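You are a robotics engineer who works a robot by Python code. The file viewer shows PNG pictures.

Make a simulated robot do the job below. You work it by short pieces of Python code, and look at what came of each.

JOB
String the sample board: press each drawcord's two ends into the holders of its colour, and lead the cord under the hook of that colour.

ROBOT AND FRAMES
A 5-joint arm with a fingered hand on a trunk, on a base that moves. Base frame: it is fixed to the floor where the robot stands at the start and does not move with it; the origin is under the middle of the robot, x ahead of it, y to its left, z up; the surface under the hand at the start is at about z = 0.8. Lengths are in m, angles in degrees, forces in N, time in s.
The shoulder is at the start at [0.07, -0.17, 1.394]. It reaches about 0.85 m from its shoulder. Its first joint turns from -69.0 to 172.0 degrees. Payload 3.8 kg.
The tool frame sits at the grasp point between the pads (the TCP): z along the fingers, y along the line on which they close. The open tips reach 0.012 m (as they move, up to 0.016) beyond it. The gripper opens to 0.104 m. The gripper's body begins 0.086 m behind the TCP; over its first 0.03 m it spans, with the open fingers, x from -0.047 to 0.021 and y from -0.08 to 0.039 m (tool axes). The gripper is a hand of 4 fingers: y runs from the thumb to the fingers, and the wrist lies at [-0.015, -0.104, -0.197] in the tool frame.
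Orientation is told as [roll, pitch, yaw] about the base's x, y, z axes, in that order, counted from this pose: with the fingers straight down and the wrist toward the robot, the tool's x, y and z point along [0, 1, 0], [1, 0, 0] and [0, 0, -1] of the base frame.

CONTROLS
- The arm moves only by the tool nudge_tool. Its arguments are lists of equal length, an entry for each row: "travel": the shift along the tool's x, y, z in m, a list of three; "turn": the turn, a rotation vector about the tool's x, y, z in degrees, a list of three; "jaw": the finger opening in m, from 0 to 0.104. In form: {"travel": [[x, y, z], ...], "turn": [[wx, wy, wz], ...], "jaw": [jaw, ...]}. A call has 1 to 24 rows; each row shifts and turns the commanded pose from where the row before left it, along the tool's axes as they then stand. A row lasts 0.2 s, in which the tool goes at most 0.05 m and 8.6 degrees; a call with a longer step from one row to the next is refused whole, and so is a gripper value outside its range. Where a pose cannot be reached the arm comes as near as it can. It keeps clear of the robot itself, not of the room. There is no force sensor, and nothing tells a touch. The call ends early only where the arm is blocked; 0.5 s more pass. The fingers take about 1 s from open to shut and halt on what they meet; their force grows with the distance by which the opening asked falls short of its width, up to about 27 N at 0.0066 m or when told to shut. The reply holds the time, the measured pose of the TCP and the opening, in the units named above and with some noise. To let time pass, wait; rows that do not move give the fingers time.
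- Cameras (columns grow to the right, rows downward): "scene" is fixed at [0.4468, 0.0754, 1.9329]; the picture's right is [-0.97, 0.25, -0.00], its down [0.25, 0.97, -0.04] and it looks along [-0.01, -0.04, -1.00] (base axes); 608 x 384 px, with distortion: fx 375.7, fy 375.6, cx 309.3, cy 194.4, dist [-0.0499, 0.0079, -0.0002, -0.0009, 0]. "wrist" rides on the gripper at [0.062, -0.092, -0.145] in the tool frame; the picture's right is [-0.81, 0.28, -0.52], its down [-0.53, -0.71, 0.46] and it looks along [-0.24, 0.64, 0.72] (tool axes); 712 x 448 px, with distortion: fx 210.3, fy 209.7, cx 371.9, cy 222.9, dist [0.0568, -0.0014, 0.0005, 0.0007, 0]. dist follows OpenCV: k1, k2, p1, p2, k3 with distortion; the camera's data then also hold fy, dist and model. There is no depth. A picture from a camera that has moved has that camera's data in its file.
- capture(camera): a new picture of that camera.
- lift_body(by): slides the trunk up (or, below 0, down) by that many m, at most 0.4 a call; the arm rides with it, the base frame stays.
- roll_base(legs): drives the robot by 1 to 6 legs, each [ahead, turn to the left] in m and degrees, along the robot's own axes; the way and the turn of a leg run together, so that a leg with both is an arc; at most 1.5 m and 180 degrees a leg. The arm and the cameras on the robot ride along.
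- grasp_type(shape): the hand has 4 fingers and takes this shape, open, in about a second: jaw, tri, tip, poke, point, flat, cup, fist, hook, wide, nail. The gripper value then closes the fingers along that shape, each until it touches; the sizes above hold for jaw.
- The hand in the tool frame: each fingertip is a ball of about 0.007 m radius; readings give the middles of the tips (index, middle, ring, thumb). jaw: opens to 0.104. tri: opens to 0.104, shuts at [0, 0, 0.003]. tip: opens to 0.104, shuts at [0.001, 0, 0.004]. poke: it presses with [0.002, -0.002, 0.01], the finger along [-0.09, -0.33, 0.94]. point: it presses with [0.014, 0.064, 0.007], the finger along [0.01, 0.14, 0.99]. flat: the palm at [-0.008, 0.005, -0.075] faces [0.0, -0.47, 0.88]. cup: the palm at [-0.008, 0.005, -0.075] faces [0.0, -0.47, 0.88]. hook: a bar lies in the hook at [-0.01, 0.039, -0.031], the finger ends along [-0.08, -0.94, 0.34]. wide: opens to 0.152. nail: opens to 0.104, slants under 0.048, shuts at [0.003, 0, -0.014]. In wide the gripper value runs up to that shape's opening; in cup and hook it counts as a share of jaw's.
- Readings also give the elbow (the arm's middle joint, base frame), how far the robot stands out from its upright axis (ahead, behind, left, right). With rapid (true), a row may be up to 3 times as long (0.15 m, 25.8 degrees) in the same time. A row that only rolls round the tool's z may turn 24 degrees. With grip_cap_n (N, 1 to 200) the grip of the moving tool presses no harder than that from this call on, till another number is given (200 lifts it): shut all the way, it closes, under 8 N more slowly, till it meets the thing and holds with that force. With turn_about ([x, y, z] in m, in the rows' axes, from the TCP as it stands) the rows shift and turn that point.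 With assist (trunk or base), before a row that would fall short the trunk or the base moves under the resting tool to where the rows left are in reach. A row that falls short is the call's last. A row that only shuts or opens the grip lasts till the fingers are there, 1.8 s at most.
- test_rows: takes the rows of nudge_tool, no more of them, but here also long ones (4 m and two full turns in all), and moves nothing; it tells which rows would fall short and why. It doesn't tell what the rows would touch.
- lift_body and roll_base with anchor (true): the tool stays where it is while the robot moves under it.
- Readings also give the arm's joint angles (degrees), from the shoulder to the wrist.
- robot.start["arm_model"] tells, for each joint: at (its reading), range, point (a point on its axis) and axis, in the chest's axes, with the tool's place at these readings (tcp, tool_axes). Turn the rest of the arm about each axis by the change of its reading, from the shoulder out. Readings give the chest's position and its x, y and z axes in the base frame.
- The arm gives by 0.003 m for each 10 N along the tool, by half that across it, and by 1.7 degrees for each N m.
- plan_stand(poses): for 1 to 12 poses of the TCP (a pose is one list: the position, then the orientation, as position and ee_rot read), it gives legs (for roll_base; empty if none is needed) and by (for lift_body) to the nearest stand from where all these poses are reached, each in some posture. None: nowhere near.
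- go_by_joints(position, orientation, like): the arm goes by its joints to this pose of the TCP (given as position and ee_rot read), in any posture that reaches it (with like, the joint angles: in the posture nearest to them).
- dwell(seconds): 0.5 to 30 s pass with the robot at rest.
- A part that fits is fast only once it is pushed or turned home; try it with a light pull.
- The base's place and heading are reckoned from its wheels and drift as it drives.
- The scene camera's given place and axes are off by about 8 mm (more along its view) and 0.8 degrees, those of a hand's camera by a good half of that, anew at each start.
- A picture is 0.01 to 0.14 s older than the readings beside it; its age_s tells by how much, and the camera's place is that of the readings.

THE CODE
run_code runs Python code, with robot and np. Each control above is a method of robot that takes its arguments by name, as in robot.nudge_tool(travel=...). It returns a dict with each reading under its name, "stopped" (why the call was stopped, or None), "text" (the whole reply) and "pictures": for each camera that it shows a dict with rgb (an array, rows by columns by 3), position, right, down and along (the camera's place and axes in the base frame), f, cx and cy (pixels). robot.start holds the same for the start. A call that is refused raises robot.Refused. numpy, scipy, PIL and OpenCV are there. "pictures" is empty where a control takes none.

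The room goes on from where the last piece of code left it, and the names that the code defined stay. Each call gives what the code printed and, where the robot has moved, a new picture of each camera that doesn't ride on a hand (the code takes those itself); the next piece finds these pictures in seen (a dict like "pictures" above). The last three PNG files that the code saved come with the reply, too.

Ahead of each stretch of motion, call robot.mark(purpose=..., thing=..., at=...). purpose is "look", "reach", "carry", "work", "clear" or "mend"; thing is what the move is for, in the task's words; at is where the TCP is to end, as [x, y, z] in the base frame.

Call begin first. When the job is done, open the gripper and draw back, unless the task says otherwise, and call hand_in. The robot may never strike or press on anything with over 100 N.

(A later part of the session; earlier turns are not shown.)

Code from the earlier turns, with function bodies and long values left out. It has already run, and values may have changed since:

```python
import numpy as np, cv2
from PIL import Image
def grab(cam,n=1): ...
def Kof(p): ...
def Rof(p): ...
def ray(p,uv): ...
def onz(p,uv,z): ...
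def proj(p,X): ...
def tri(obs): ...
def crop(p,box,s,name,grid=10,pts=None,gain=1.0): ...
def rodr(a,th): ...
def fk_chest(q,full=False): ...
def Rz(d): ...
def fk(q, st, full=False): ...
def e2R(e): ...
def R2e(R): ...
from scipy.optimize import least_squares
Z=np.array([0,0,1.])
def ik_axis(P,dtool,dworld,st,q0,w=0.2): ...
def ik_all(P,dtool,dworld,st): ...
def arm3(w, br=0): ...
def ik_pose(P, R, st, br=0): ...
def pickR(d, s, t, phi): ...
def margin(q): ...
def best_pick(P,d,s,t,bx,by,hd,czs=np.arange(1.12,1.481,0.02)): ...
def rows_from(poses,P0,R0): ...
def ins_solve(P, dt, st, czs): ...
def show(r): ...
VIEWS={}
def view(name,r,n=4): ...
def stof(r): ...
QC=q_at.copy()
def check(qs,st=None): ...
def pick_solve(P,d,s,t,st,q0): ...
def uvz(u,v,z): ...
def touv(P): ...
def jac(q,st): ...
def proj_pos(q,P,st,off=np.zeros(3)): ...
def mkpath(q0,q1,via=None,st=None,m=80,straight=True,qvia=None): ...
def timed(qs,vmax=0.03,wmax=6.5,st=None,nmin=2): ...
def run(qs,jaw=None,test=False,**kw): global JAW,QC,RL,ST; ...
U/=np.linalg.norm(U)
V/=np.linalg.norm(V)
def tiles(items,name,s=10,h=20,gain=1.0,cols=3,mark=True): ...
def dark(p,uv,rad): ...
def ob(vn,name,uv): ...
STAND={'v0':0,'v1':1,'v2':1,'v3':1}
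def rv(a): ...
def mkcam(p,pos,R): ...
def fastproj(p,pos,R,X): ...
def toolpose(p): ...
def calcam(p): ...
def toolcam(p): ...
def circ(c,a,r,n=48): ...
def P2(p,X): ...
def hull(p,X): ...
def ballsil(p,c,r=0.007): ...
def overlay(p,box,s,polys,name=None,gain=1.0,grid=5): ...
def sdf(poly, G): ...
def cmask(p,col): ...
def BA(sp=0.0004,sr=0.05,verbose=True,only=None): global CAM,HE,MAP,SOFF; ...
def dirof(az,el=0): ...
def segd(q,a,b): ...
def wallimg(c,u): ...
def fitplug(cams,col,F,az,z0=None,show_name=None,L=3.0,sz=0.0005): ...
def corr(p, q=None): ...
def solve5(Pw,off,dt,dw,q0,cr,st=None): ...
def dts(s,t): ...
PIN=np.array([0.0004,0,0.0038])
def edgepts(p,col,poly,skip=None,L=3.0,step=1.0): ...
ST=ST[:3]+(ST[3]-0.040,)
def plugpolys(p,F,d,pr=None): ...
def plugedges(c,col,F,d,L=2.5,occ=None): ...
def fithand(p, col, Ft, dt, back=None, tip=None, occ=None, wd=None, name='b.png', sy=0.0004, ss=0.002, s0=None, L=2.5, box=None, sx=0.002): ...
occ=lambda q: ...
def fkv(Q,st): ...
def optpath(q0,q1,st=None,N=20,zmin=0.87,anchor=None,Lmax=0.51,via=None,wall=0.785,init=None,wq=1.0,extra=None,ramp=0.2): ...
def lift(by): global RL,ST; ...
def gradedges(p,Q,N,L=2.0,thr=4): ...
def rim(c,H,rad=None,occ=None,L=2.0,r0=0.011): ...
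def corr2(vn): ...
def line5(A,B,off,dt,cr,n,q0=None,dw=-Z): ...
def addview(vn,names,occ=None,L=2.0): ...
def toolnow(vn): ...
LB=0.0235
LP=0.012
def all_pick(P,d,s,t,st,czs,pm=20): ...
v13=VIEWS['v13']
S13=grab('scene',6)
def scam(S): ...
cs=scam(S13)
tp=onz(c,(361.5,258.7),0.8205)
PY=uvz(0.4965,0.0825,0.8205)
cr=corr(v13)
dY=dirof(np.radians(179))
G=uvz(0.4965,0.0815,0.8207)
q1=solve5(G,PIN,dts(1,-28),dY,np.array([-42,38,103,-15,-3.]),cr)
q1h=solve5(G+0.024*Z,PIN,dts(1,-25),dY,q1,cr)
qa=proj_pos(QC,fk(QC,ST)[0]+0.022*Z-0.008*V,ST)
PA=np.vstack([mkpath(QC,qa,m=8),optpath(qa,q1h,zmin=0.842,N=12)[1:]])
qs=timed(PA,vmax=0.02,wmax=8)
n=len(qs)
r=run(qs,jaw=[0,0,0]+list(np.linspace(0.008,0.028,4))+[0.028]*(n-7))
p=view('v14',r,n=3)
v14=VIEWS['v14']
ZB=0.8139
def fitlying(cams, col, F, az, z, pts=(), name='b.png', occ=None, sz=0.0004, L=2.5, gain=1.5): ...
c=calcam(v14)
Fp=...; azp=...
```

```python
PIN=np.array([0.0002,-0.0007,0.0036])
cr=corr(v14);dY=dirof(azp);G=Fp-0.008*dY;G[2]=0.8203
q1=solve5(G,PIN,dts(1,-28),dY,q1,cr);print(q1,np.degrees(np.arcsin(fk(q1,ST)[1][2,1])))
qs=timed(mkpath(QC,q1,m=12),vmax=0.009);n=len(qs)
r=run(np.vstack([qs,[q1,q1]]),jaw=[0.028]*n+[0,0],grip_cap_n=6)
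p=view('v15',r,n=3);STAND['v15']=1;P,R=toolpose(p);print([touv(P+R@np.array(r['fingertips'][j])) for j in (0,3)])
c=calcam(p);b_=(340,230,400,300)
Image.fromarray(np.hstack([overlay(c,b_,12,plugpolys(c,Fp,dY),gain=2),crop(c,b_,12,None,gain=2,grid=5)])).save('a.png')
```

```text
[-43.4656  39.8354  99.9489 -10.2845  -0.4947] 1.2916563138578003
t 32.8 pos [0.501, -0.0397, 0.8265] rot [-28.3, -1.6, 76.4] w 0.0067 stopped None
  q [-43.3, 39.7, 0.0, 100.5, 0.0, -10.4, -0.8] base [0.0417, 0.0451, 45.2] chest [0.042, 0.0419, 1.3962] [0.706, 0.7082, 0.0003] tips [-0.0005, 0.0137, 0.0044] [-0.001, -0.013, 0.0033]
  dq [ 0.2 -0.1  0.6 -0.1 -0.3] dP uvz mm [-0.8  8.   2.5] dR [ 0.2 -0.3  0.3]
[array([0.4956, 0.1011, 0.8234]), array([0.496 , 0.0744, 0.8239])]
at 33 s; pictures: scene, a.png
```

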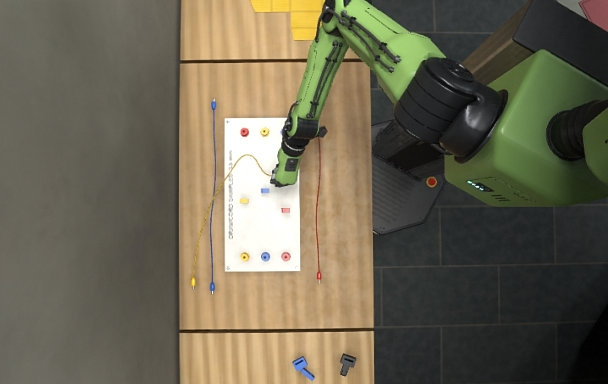

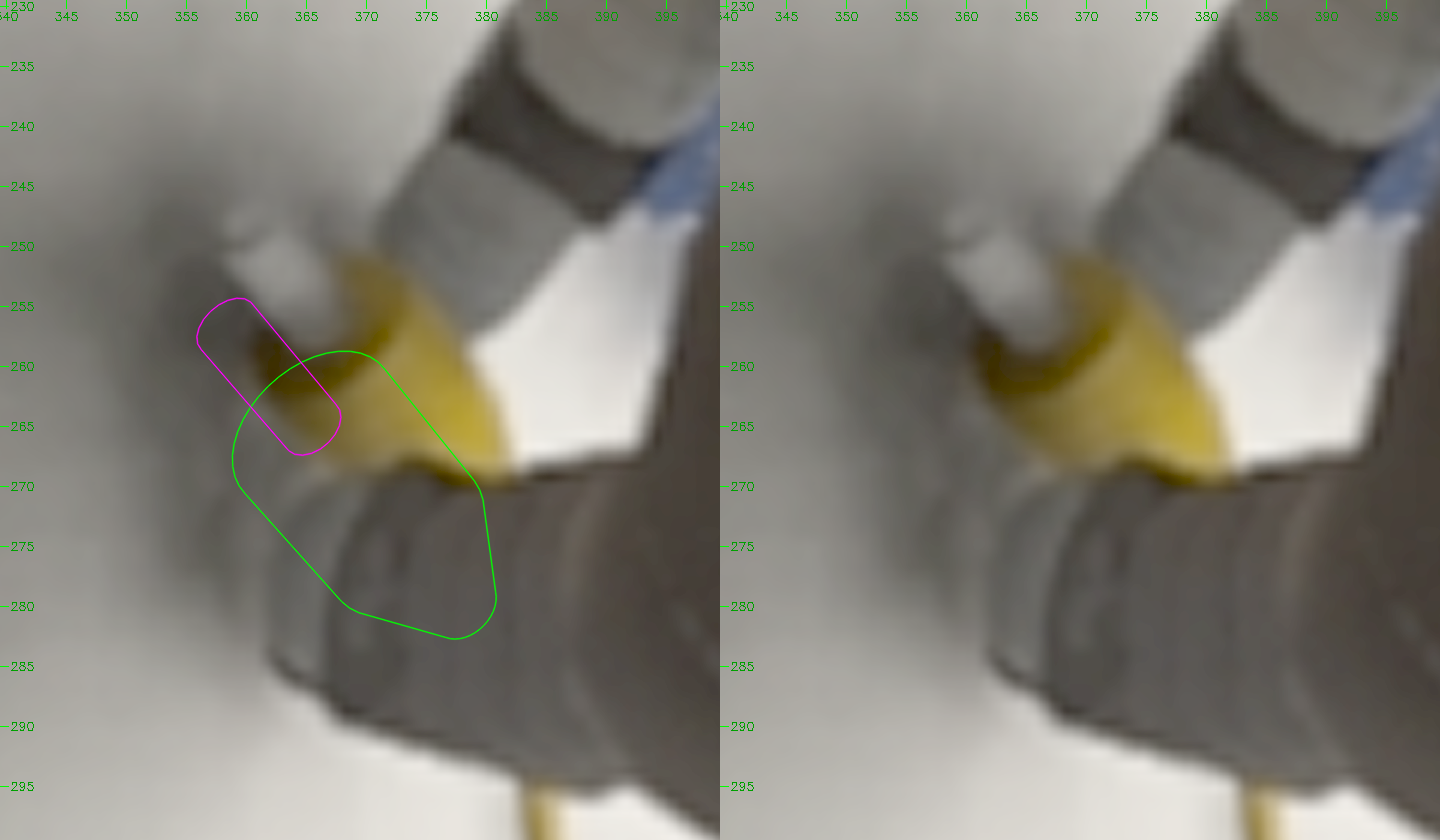

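```python
qa=proj_pos(QC,fk(QC,ST)[0]+0.011*Z+0.003*V,ST)
q2=solve5(uvz(0.489,0.090,0.8265),PIN,dts(1,-3),dirof(np.radians(112)),np.array([-36,36,108,-51,64.]),cr)
qm=proj_pos((qa+q2)/2,(fk(qa,ST)[0]+fk(q2,ST)[0])/2+0.004*Z,ST)
PA=np.vstack([mkpath(QC,qa,m=6),mkpath(qa,q2,via=[(0.5,fk(qm,ST)[0])],m=40)[1:]])
print(check(PA[::6]),[round(np.degrees(np.arcsin(fk(q,ST)[1][2,1]))) for q in PA[::6]])
qs=np.vstack([timed(PA[:7],vmax=0.006),timed(PA[6:],vmax=0.01,wmax=7)]);print(len(qs),run(qs,test=True))
robot.mark(purpose='mend',thing='yellow drawcord end',at=fk(q2,ST)[0].tolist())
r=run(qs)
p=view('v16',r,n=3);STAND['v16']=1;P,R=toolpose(p);print([touv(P+R@np.array(r['fingertips'][j])) for j in (0,3)])
crop(p,(300,200,440,330),8,'a.png',gain=1.5)
```

```text
[[0.4957 0.0796 0.824  0.5039 0.8143 0.3188 1.1874 0.4175 1.0028]
 [0.4957 0.0826 0.835  0.501  0.8254 0.3277 1.197  0.4203 1.0128]
 [0.4948 0.0834 0.8361 0.5133 0.8261 0.3295 1.1952 0.4193 1.0207]
 [0.4939 0.0842 0.8366 0.525  0.8262 0.3294 1.1909 0.4179 1.0269]
 [0.493  0.085  0.8367 0.5354 0.8261 0.3279 1.1848 0.4163 1.0318]
 [0.4921 0.0858 0.8364 0.5435 0.8256 0.3253 1.1774 0.4149 1.0355]
 [0.4912 0.0866 0.8349 0.5488 0.824  0.3216 1.1684 0.414  1.0374]
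 [0.4902 0.0874 0.8324 0.5506 0.8215 0.3174 1.1585 0.4136 1.038 ]] [1, 1, 1, 1, 0, -1, -3, -5]
15 every row is in reach
t 36.3 pos [0.4963, -0.0326, 0.8346] rot [-2.9, 5.5, 7.9] w 0.0002 stopped None
  q [-34.4, 35.7, 0.0, 109.7, 0.0, -56.2, 61.8] base [0.0417, 0.0451, 45.2] chest [0.0419, 0.042, 1.3962] [0.706, 0.7082, 0.0003] tips [0.0015, 0.0041, 0.0047] [-0.0038, -0.0053, 0.0026]
  dq [-0.1  0.2  0.9 -0.6  0.2] dP uvz mm [-1.1  5.4  4.2] dR [ 0.1 -0.3  0.3]
[array([0.4921, 0.0956, 0.8302]), array([0.4856, 0.0873, 0.8335])]
at 36 s; pictures: scene, a.png
```

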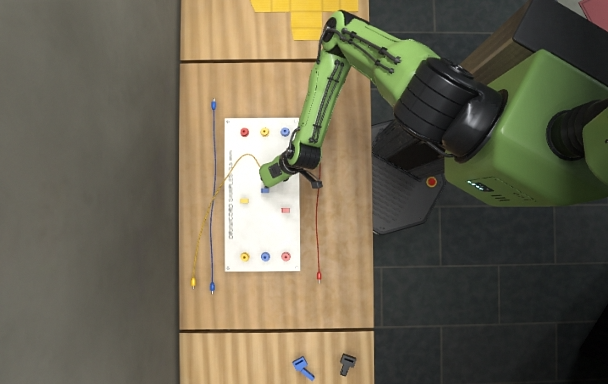

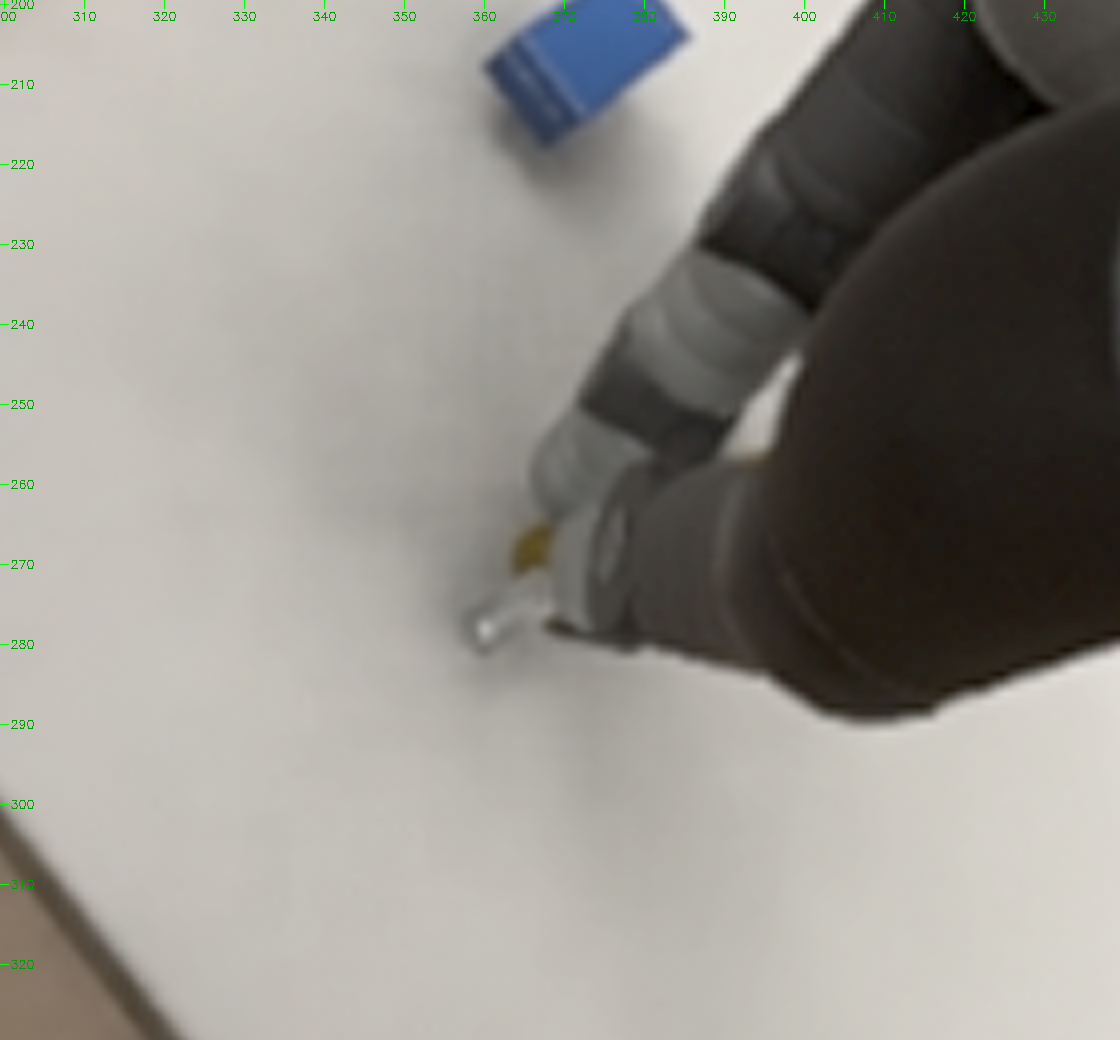

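```python
qa=proj_pos(QC,fk(QC,ST)[0]+0.022*Z,ST)
qh=solve5(uvz(0.497,0.085,0.856),PIN,dts(1,-24),dirof(np.radians(180)),q1,cr)
PA=np.vstack([mkpath(QC,qa,m=6),mkpath(qa,qh,m=40)[1:]]);print(check(PA[::6]))
robot.mark(purpose='mend',thing='yellow drawcord end',at=fk(qh,ST)[0].tolist())
r=run(timed(PA,vmax=0.015,wmax=8))
r=robot.grasp_type(shape='nail');show(r);JAW=0.104
r=run([QC],jaw=[0.024])
p=view('v17',r,n=3);STAND['v17']=1;P,R=toolpose(p);print(r['fingertips'])
c=toolcam(p);overlay(c,(310,190,450,330),8,[ballsil(c,r['fingertips'][j]) for j in (0,3)],'a.png',gain=2)
```

```text
[[0.4896 0.0879 0.8304 0.5496 0.8195 0.3146 1.1518 0.4137 1.0377]
 [0.4896 0.0879 0.8524 0.5491 0.8415 0.3265 1.1668 0.4107 1.0582]
 [0.4905 0.0872 0.8536 0.5494 0.8426 0.3314 1.1766 0.4118 1.0572]
 [0.4914 0.0865 0.8547 0.547  0.8438 0.3365 1.1864 0.4136 1.056 ]
 [0.4922 0.0858 0.8558 0.5422 0.845  0.3418 1.196  0.4159 1.0544]
 [0.4931 0.0851 0.8569 0.5352 0.8462 0.347  1.2051 0.4189 1.0525]
 [0.4939 0.0844 0.858  0.5266 0.8475 0.3519 1.2137 0.4224 1.0502]
 [0.4948 0.0837 0.8591 0.5167 0.8488 0.3563 1.2213 0.4263 1.0474]]
t 39.2 pos [0.4997, -0.0412, 0.8608] rot [-23.8, -0.5, 75.6] w 0.0002 stopped None
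  q [-48.0, 49.1, 0.0, 108.2, 0.0, -15.9, 11.3] base [0.0417, 0.0451, 45.2] chest [0.0418, 0.041, 1.3967] [0.7061, 0.7081, 0.0] tips [0.0015, 0.0041, 0.0047] [-0.0019, -0.0062, 0.0023]
  dq [-0.1  0.1  0.2 -0.   0.2] dP uvz mm [-1.4  2.6  1. ] dR [0.1 0.2 0. ]
t 40.1 pos [0.4998, -0.0412, 0.8608] rot [-23.8, -0.5, 75.5] w 0.0962 stopped None
  q [-48.0, 49.1, 0.0, 108.2, 0.0, -15.9, 11.4] base [0.0417, 0.0451, 45.2] chest [0.0417, 0.041, 1.3967] [0.7061, 0.7081, 0.0] tips [0.0006, 0.0557, 0.0024] [-0.0002, -0.0565, 0.0032]
t 42.2 pos [0.4998, -0.0412, 0.8607] rot [-23.8, -0.5, 75.5] w 0.0241 stopped None
  q [-48.0, 49.1, 0.0, 108.2, 0.0, -15.9, 11.4] base [0.0417, 0.0451, 45.2] chest [0.0417, 0.041, 1.3967] [0.7061, 0.7081, 0.0] tips [0.002, 0.0187, -0.0147] [0.0026, -0.0216, -0.0146]
  dq [-0.1  0.1  0.2 -0.   0.3] dP uvz mm [-1.3  2.7  0.9] dR [ 0.1  0.2 -0.1]
[[0.002, 0.0187, -0.0147], [-0.0085, -0.004, -0.0466], [-0.024, -0.0064, -0.0555], [0.0026, -0.0216, -0.0146]]
at 42 s; pictures: scene, a.png
```

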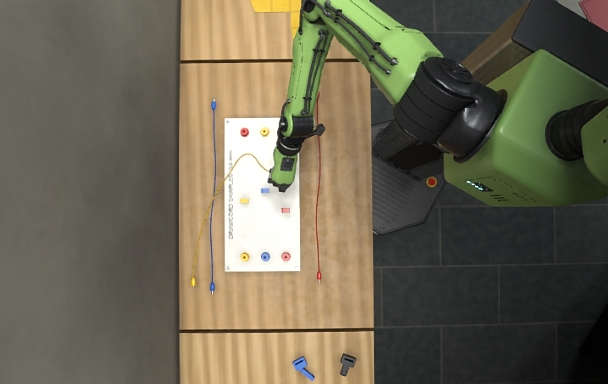

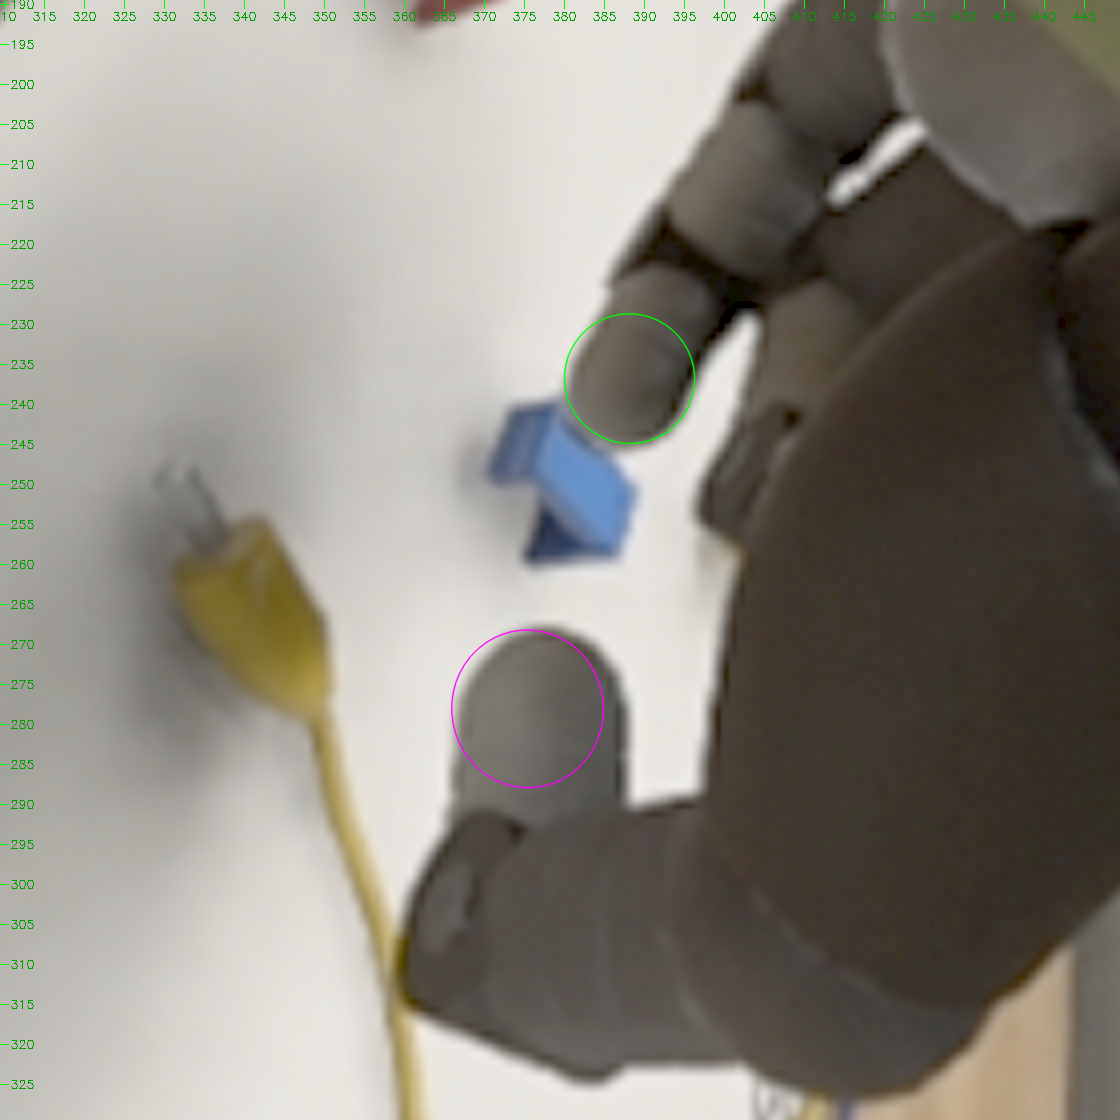

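```python
v17=VIEWS['v17'];c=toolcam(v17)
def onx(c,uv,x0):
    d=ray(c,uv);return (c['position']+d*(x0-c['position'][0])/d[0]).round(4)
print('thumb tip',onx(c,(377,278.5),0.0015),'IP cap',onx(c,(366,303),0.0095),'index DIP cap',onx(c,(388,222),0.009),'mid DIP',onx(c,(402,249),-0.003))
c=calcam(v17)
b=onz(c,(349,278),0.8204);f_=onz(c,(336.5,257.5),0.8204);print(touv(b),touv(f_));d=f_-b
Fp,azp=fitlying([c],'Y',f_,np.arctan2(d@V,d@U),ZB+0.0065,pts=[(c,'tip',(331.3,248.8))],gain=2)
S=grab('scene',4);crop(S,(225,135,305,215),12,'a.png',grid=5)
```

```text
thumb tip [ 0.0015 -0.0216 -0.0151] IP cap [ 0.0095 -0.0458 -0.0261] index DIP cap [ 0.009   0.0276 -0.0207] mid DIP [-0.003   0.0004 -0.0329]
[0.5108 0.0805 0.8204] [0.4866 0.0879 0.8204]
plug F [0.4879 0.0874 0.8206] az 162.7 rms 0.21 [50]
at 42 s; pictures: b.png, a.png
```

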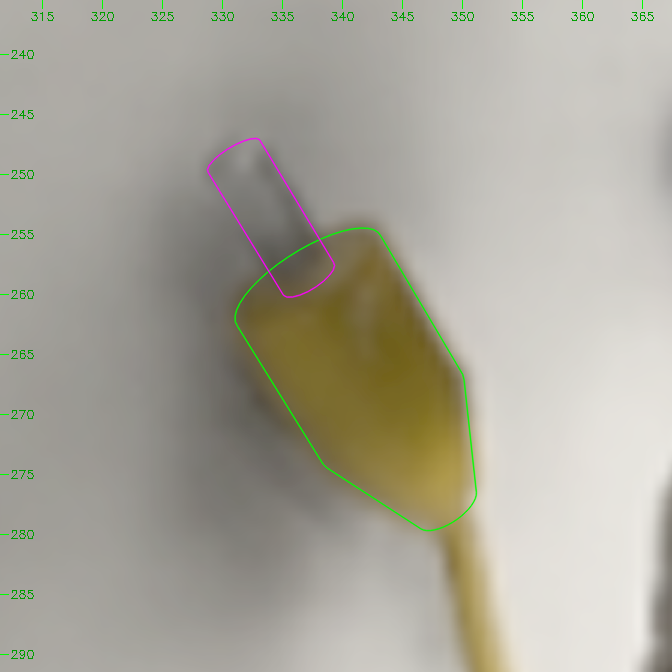

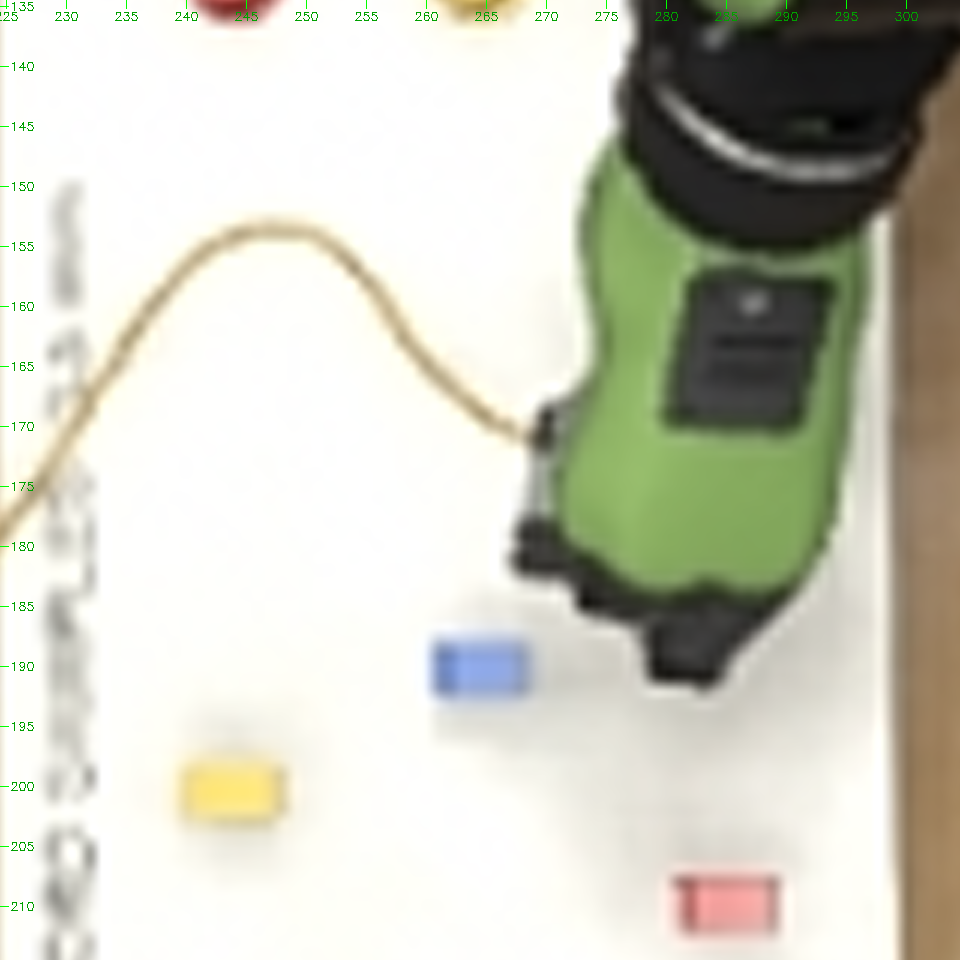

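```python
PIN=np.array([0.0022,-0.001,-0.0146])
dY=dirof(azp);G=Fp-0.008*dY
for t in (25,30,35,40):
    print(t)
    for o in all_pick(G,dY,1,t,ST,np.arange(1.12,1.4,0.02),14): print('  ',o)
for t in (30,35):
  for k in ['hY_r','hY_l']:
    for o in ins_solve(MAP[k]+0.01*Z,dts(1,t),ST,np.arange(1.2,1.49,0.04)): print(t,k,'ins',round(o[0],2),round(o[1]),o[2].round(0),touv(o[3]).round(2))
```

```text
25
30
35
40
   (np.float64(1.24), np.float64(-2.0), array([-59.,  85.,  91.,  39.,  97.]), array([ 0.5 , -0.16,  1.2 ]))
30 hY_r ins 1.32 147 [-58.  59.  67.  67. -40.] [ 0.39 -0.24  1.2 ]
30 hY_r ins 1.36 138 [-51.  50.  62.  63. -39.] [ 0.36 -0.24  1.2 ]
30 hY_r ins 1.4 126 [-46.  42.  60.  57. -39.] [ 0.33 -0.23  1.2 ]
30 hY_r ins 1.44 117 [-39.  35.  52.  55. -40.] [ 0.3  -0.21  1.21]
30 hY_r ins 1.48 111 [-29.  30.  37.  59. -42.] [ 0.3  -0.16  1.21]
30 hY_l ins 1.28 99 [ -6.  21. 101. -30. -47.] [ 0.31 -0.04  0.96]
30 hY_l ins 1.32 102 [ -6.  20.  92. -21. -49.] [ 0.31 -0.04  1.  ]
30 hY_l ins 1.36 102 [ -5.  18.  83. -13. -51.] [ 0.3  -0.03  1.04]
30 hY_l ins 1.4 102 [ -2.  16.  72.  -5. -53.] [ 0.3  -0.01  1.07]
30 hY_l ins 1.44 102 [  2.  14.  58.   5. -55.] [0.3  0.02 1.11]
30 hY_l ins 1.48 99 [ 10.  11.  38.  17. -57.] [0.31 0.06 1.16]
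35 hY_r ins 1.32 150 [-60.  62.  68.  65. -37.] [ 0.41 -0.23  1.22]
35 hY_r ins 1.36 138 [-54.  53.  66.  58. -35.] [ 0.37 -0.24  1.22]
35 hY_r ins 1.4 126 [-48.  45.  64.  52. -34.] [ 0.34 -0.24  1.22]
35 hY_r ins 1.44 117 [-41.  38.  57.  49. -35.] [ 0.31 -0.22  1.22]
35 hY_r ins 1.48 108 [-34.  31.  47.  49. -36.] [ 0.29 -0.18  1.22]
35 hY_l ins 1.28 96 [ -5.  21. 102. -37. -42.] [ 0.32 -0.04  0.96]
35 hY_l ins 1.32 96 [ -4.  19.  94. -29. -45.] [ 0.31 -0.03  1.  ]
35 hY_l ins 1.36 96 [ -3.  17.  85. -21. -47.] [ 0.3  -0.02  1.03]
35 hY_l ins 1.4 99 [ -1.  16.  74. -11. -49.] [ 0.3  -0.    1.07]
35 hY_l ins 1.44 99 [  3.  14.  61.  -2. -51.] [0.3  0.02 1.11]
35 hY_l ins 1.48 99 [  9.  13.  44.   9. -53.] [0.31 0.05 1.16]
at 42 s; pictures: none, as the robot has not moved
```

```python
cr=corr(v17)
for t in (-20,-15,-10,-5):
    q=solve5(G,PIN,dts(1,t),dY,QC,cr);print(t,q.round(0),np.degrees(np.arcsin(fk(q,ST)[1][2,1])).round(1))
def level(G,d,s,q0,cr,st=None,phi=0.0,t0=0):
    st=st or ST
    def f(x):
        p,R=fk(x[:5],st);R=cr[1]@R;return np.r_[p+cr[0]+R@PIN-G,0.2*(R@dts(s,x[5])-d),0.2*(R[2,1]-np.sin(np.radians(phi)))]
    x=least_squares(f,np.r_[q0,t0],x_scale=50,xtol=1e-12,ftol=1e-14,gtol=1e-14).x;return x[:5],x[5]
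G[2]=ZB+0.0080
q1,t1=level(G,dY,1,QC,cr,t0=-15);print(q1,t1)
qh=solve5(G+0.015*Z,PIN,dts(1,t1),dY,q1,cr)
PA=np.vstack([mkpath(QC,qh,m=12),mkpath(qh,q1,m=8)[1:]])
qs=timed(PA,vmax=0.009,wmax=4)
robot.mark(purpose='mend',thing='yellow drawcord end',at=fk(q1,ST)[0].tolist())
r=run(qs)
p=view('v18',r,n=3);STAND['v18']=1;P,R=toolpose(p);print([touv(P+R@np.array(r['fingertips'][j])) for j in (0,3)],touv(G))
c=calcam(p);b_=(350,220,410,300)
Image.fromarray(np.hstack([overlay(c,b_,12,plugpolys(c,Fp,dY),gain=2),crop(c,b_,12,None,gain=2,grid=5)])).save('a.png')
```

```text
-20 [-39.  36.  99. -22.  13.] 0.3
-15 [-40.  38.  95.  -9.  19.] 7.5
-10 [-40.  38.  88.   5.  24.] 15.1
-5 [-37.  36.  77.  26.  26.] 26.2
[-38.6261  36.49    99.4493 -22.3446  12.8439] -20.119665378851835
t 44.1 pos [0.507, -0.0435, 0.8095] rot [-20.3, -0.1, 58.4] w 0.0247 stopped None
  q [-38.7, 36.6, 0.0, 99.7, 0.0, -22.4, 12.9] base [0.0417, 0.0451, 45.2] chest [0.0413, 0.041, 1.3968] [0.7061, 0.7081, 0.0003] tips [0.002, 0.0187, -0.0147] [0.002, -0.0199, -0.0155]
  dq [-0.1  0.1  0.3 -0.1  0.1] dP uvz mm [0.2 3.4 1.1] dR [0.1 0.  0.1]
[array([0.5006, 0.1055, 0.8222]), array([0.4891, 0.0687, 0.8229])] [0.4955 0.085  0.8219]
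at 44 s; pictures: scene, a.png
```

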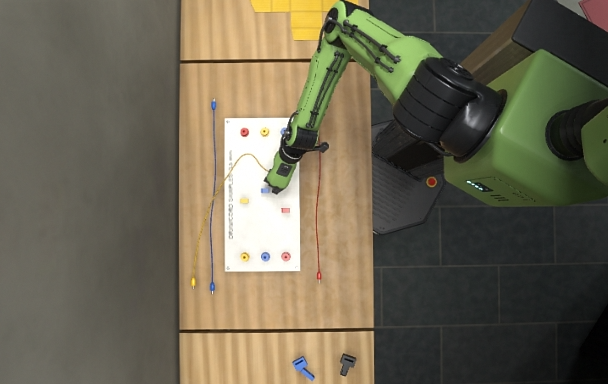

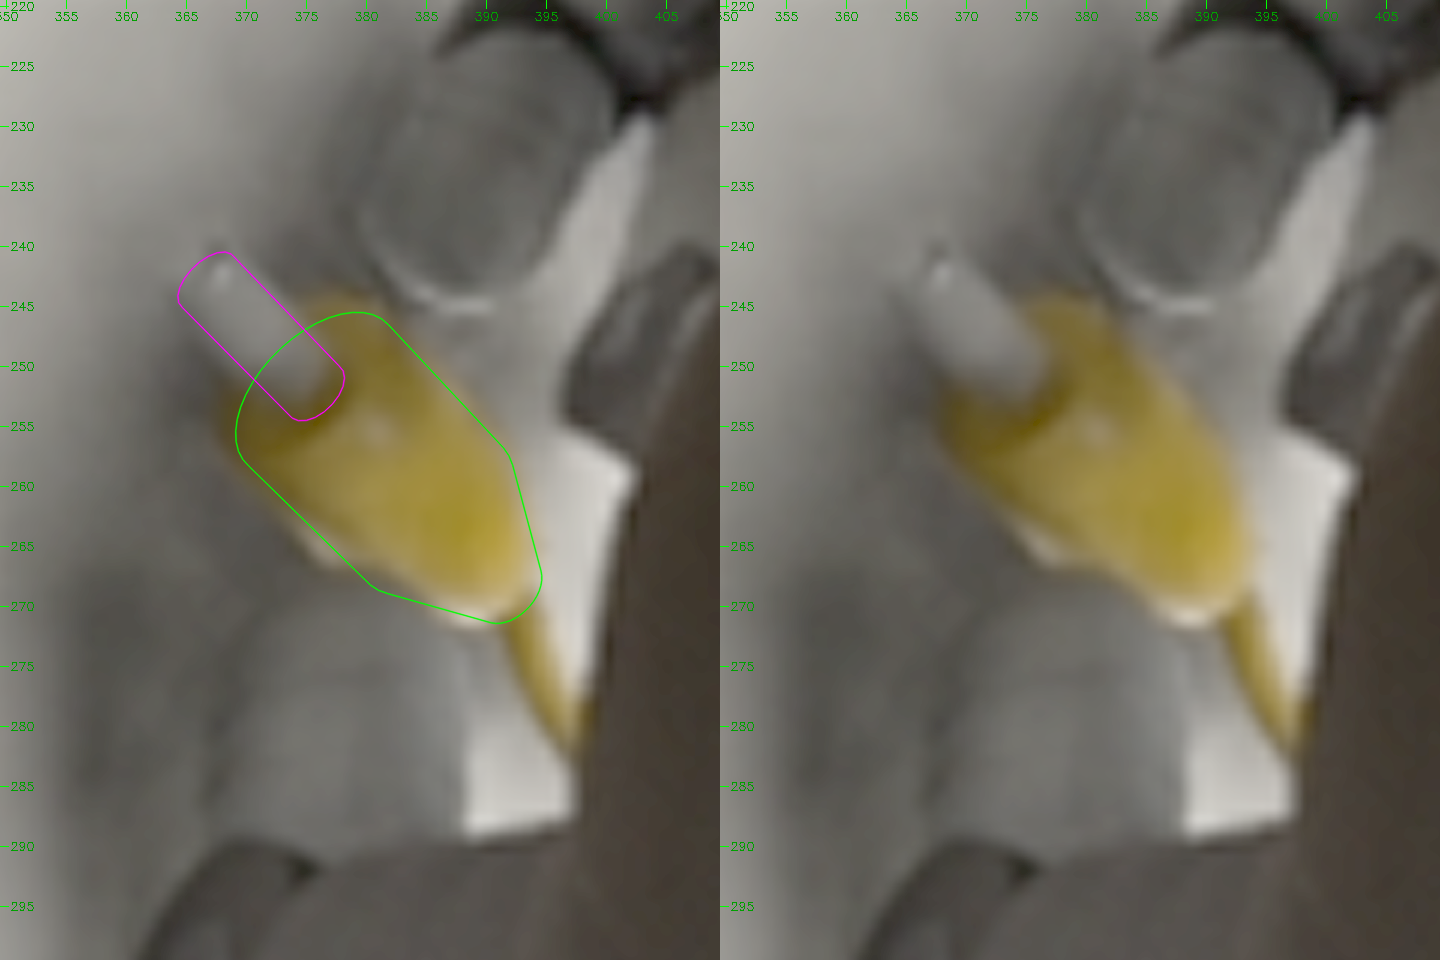

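```python
r=run([QC],jaw=[0.0],grip_cap_n=6)
p=view('v19',r,n=3);STAND['v19']=1;P,R=toolpose(p);print([touv(P+R@np.array(r['fingertips'][j])) for j in (0,3)],touv(G))
c=calcam(p);b_=(350,220,410,300)
Image.fromarray(np.hstack([overlay(c,b_,12,plugpolys(c,Fp,dY),gain=2),crop(c,b_,12,None,gain=2,grid=5)])).save('a.png')
```

```text
t 45.6 pos [0.5069, -0.0436, 0.8094] rot [-20.3, -0.1, 58.4] w 0.0106 stopped None
  q [-38.7, 36.5, 0.0, 99.7, 0.0, -22.4, 12.9] base [0.0417, 0.0451, 45.2] chest [0.0417, 0.0416, 1.3974] [0.7062, 0.708, 0.0004] tips [0.0029, 0.0113, -0.0136] [0.0021, -0.0138, -0.0152]
  dq [-0.1  0.   0.3 -0.1  0.1] dP uvz mm [0.1 3.3 1. ] dR [0.1 0.  0.1]
[array([0.4978, 0.0985, 0.8208]), array([0.4907, 0.0745, 0.8226])] [0.4955 0.085  0.8219]
at 46 s; pictures: scene, a.png
```

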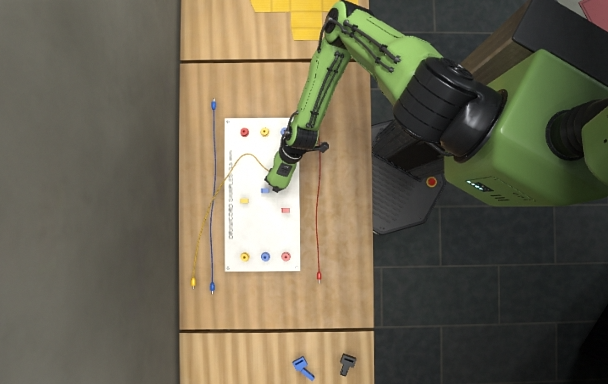

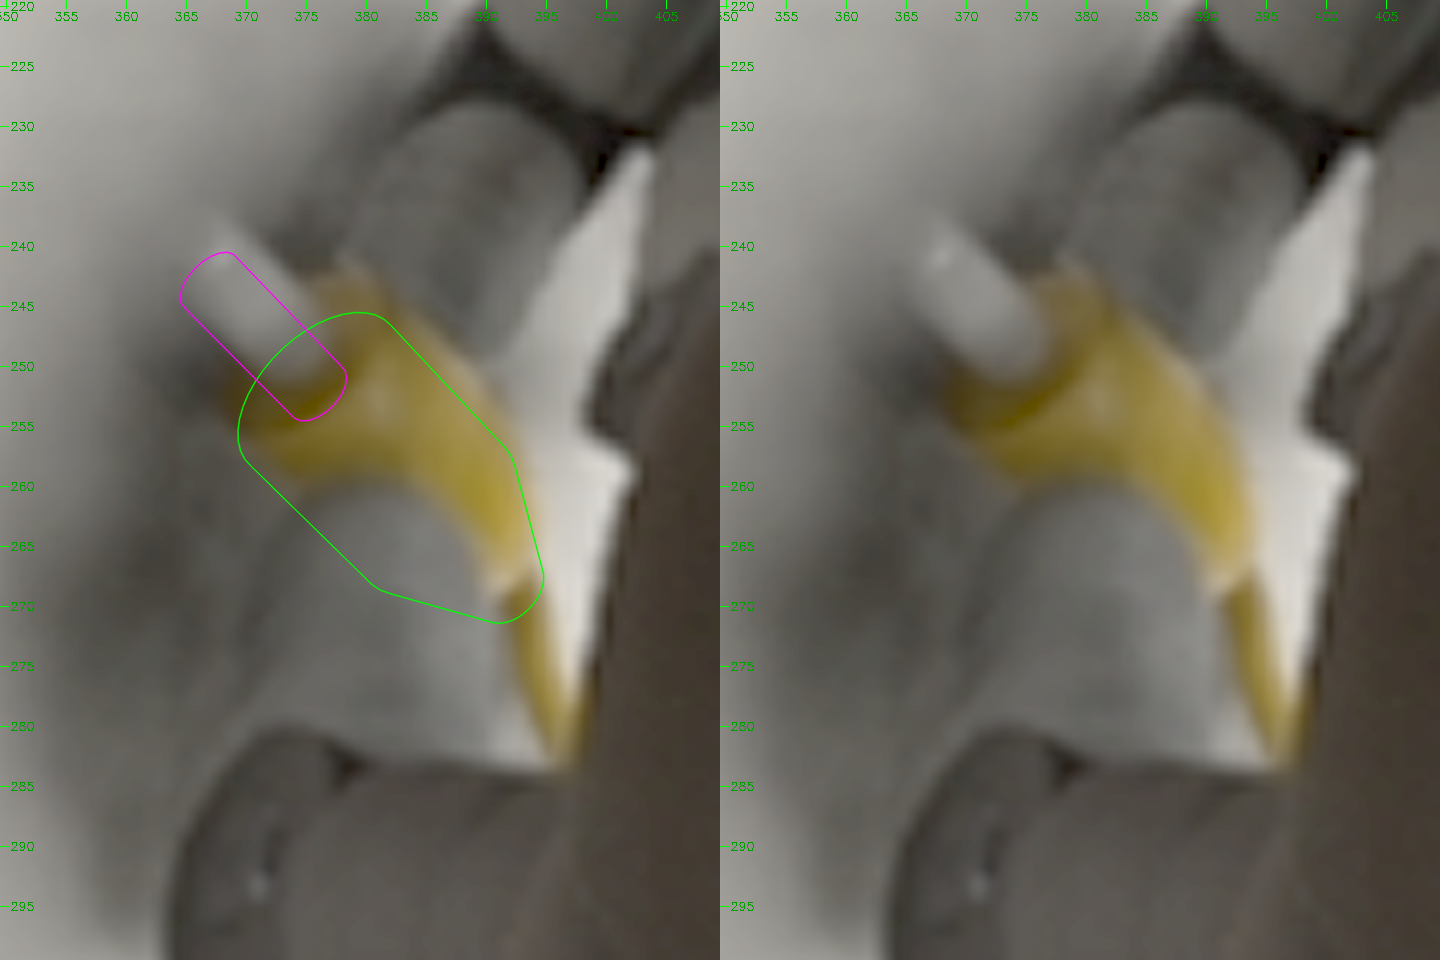

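```python
cr=corr(VIEWS['v19'])
Pq=lambda q:(lambda p,R:p+cr[0]+R@PIN)(*fk(q,ST))
def pinpath(q0,q1,bump=0.0,m=40,off=None):
    off=PIN if off is None else off
    a,b=[(lambda p,R:p+R@off)(*fk(q,ST)) for q in (q0,q1)]
    return np.array([proj_pos(q0+(q1-q0)*s,a+(b-a)*s+bump*Z*np.sin(np.pi*s)**0.6,ST,off) for s in np.linspace(0,1,m+1)[:-1]]+[q1])
q2=solve5(uvz(0.490,0.090,ZB+0.012),PIN,dts(1,-8),dirof(np.radians(110)),np.array([-32,33,108,-60,55.]),cr);print(q2,np.degrees(np.arcsin(fk(q2,ST)[1][2,1])))
PA=pinpath(QC,q2,0.008);print(touv(np.array([Pq(q) for q in PA[::5]])))
qs=timed(PA,vmax=0.006,wmax=6.5);print(len(qs),run(qs,test=True))
robot.mark(purpose='mend',thing='yellow drawcord end',at=fk(q2,ST)[0].tolist())
r=run(qs)
p=view('v20',r,n=3);STAND['v20']=1;P,R=toolpose(p);print([touv(P+R@np.array(r['fingertips'][j])) for j in (0,3)])
Image.fromarray(np.hstack([crop(VIEWS['v19'],b_,12,None,gain=2,grid=5),crop(p,b_,12,None,gain=2,grid=5)])).save('a.png')
```

```text
[-29.5242  31.5616 104.4636 -61.6036  55.5565] -9.445600079606727
[[0.4945 0.0867 0.8219]
 [0.4939 0.0871 0.8269]
 [0.4934 0.0875 0.8294]
 [0.4928 0.088  0.8311]
 [0.4922 0.0884 0.8319]
 [0.4917 0.0888 0.832 ]
 [0.4911 0.0892 0.8314]
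 [0.4905 0.0896 0.8299]
 [0.49   0.09   0.8259]]
11 every row is in reach
t 48.2 pos [0.4956, -0.0412, 0.8106] rot [-8.1, 9.6, 5.3] w 0.0096 stopped None
  q [-29.4, 31.4, 0.0, 104.5, 0.0, -61.8, 55.3] base [0.0417, 0.0451, 45.2] chest [0.0411, 0.0403, 1.3965] [0.7061, 0.7081, 0.0] tips [0.0029, 0.0113, -0.0136] [0.0021, -0.0138, -0.0152]
  dq [ 0.1 -0.2  0.  -0.2 -0.3] dP uvz mm [ 0.   2.8 -0.5] dR [0.  0.2 0. ]
[array([0.5023, 0.0944, 0.8227]), array([0.4795, 0.0855, 0.8285])]
at 48 s; pictures: scene, a.png
```

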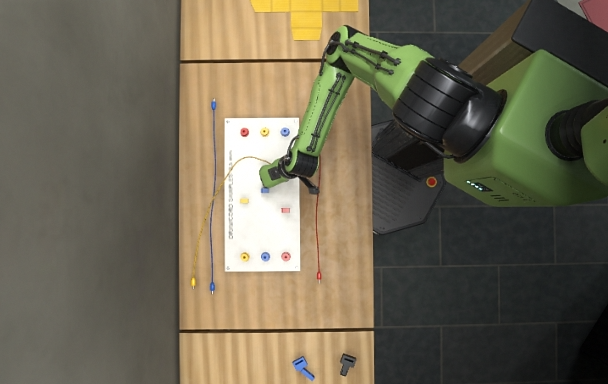

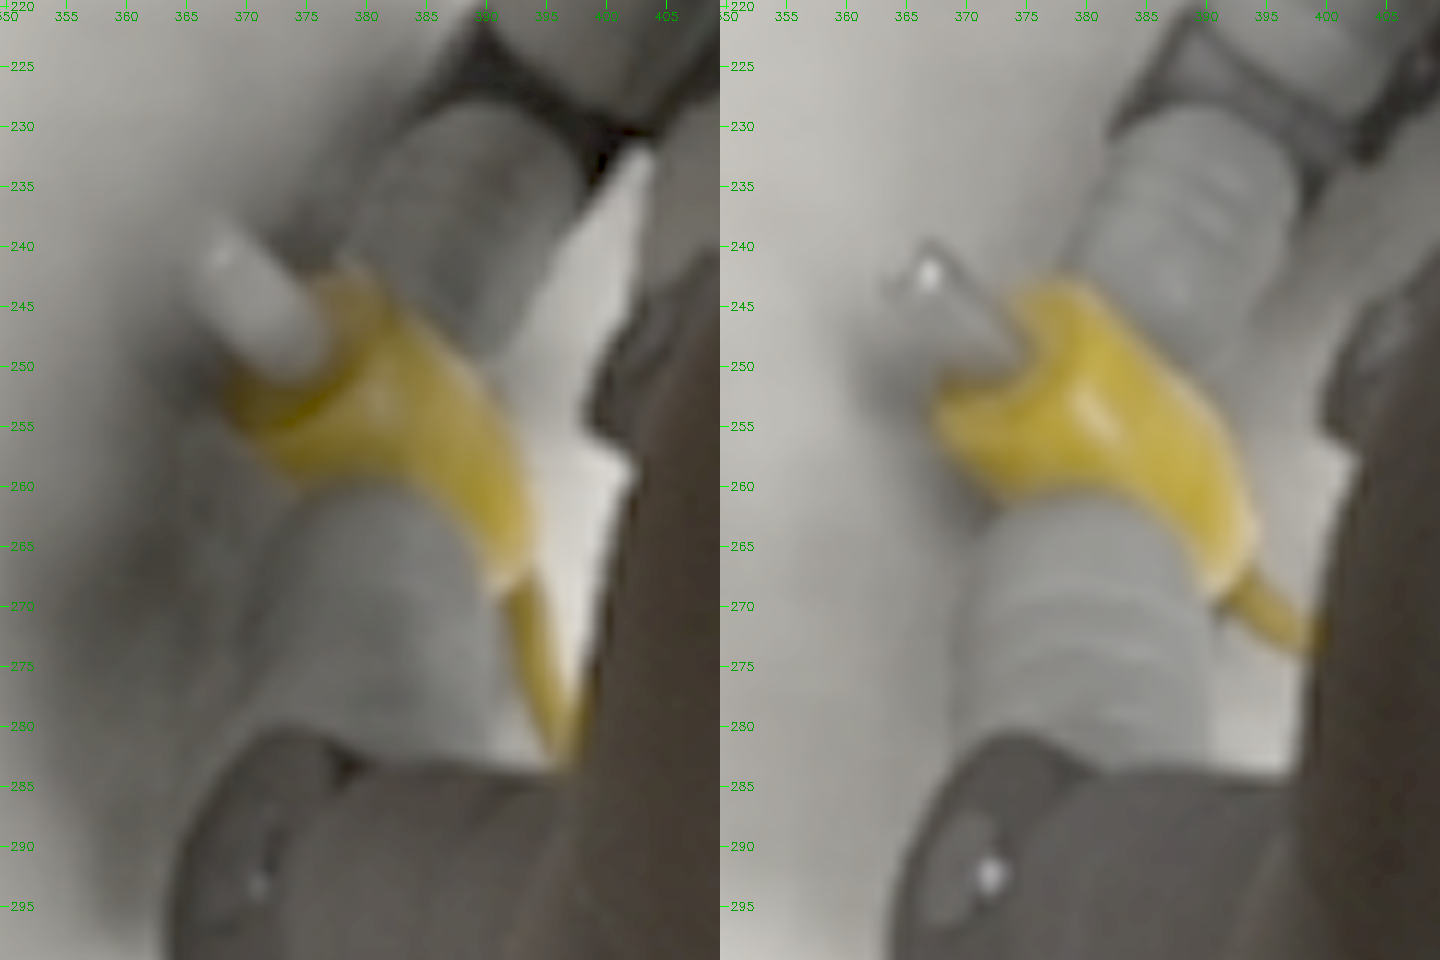

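```python
c=toolcam(v17)
for uv in [(406,253),(409,250),(412,235),(417,221),(420,218)]: print(uv,onx(c,uv,-0.009),onx(c,uv,-0.012))
c17=scam(S);P,R=toolpose(v17)
pts=np.array([[-0.027,0.0,-0.040],[-0.029,0.022,-0.040],[-0.011,0.002,-0.031],[-0.012,0.024,-0.031],[-0.024,-0.0064,-0.0555],[-0.047,0.03,-0.07],[-0.047,-0.03,-0.1]])
overlay(c17,(255,155,300,200),22,[ballsil(c17,P+R@x,0.007 if i<5 else 0.001) for i,x in enumerate(pts)],'a.png',gain=1.5)
cr=corr(VIEWS['v20'])
for a in (110,114,118):
  for t in (30,35):
    q=solve5(uvz(0.490,0.090,ZB+0.008),PIN,dts(1,t),dirof(np.radians(a)),np.array([-42,42,85,5,90.]),cr);print(a,t,q.round(0),np.degrees(np.arcsin(fk(q,ST)[1][2,1])).round(1))
```

```text
(406, 253) [-0.009   0.0016 -0.03  ] [-0.012   0.0054 -0.0253]
(409, 250) [-0.009   0.003  -0.0332] [-0.012   0.0069 -0.0287]
(412, 235) [-0.009   0.0181 -0.0333] [-0.012   0.0226 -0.0288]
(417, 221) [-0.009   0.032  -0.0366] [-0.012   0.037  -0.0322]
(420, 218) [-0.009   0.0332 -0.04  ] [-0.012   0.0384 -0.0357]
110 30 [-40.  38.  91.  -7.  87.] -1.6
110 35 [-40.  37.  87.   1.  89.] -1.1
114 30 [-40.  38.  89.  -2.  83.] 1.2
114 35 [-39.  37.  84.   6.  85.] 2.2
118 30 [-40.  38.  86.   3.  79.] 4.3
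118 35 [-39.  37.  81.  12.  80.] 6.2
at 48 s; pictures: a.png
```

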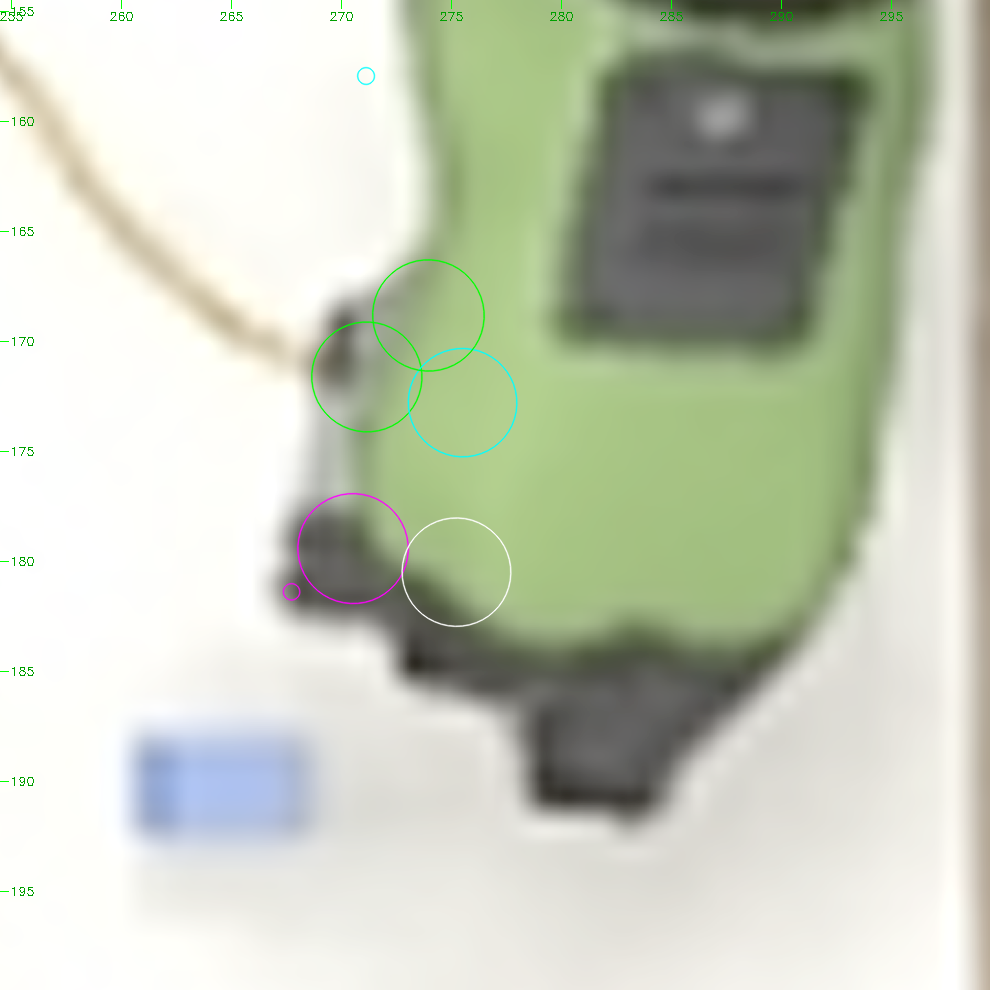

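```python
q3=solve5(uvz(0.490,0.088,ZB+0.0125),PIN,dts(1,35),dirof(np.radians(111)),np.array([-40,37,87,1,89.]),cr)
PA=pinpath(QC,q3,0.002)
qs=timed(PA,vmax=0.008,wmax=7);print(len(qs),run(qs,test=True))
robot.mark(purpose='mend',thing='yellow drawcord end',at=fk(q3,ST)[0].tolist())
r=run(np.vstack([[QC],qs]),jaw=[0.025]*(len(qs)+1))
p=view('v21',r,n=3);STAND['v21']=1;P,R=toolpose(p);print([touv(P+R@np.array(r['fingertips'][j])) for j in (0,3)])
crop(p,(330,210,430,310),11,'a.png',gain=1.5,grid=5)
```

```text
9 every row is in reach
t 51.4 pos [0.4946, -0.0311, 0.8129] rot [35.1, 0.9, 6.6] w 0.0261 stopped None
  q [-40.9, 38.6, 0.0, 87.6, 0.0, 1.5, 89.1] base [0.0417, 0.0451, 45.2] chest [0.0411, 0.0401, 1.3965] [0.7061, 0.7081, 0.0001] tips [0.0025, 0.0199, -0.0129] [0.0022, -0.0201, -0.0136]
  dq [-0.1  0.1  0.1  0.  -0.2] dP uvz mm [-0.3  3.2  0.3] dR [ 0.1 -0.1  0.3]
[array([0.5061, 0.0962, 0.8248]), array([0.4691, 0.0811, 0.8258])]
at 51 s; pictures: scene, a.png
```

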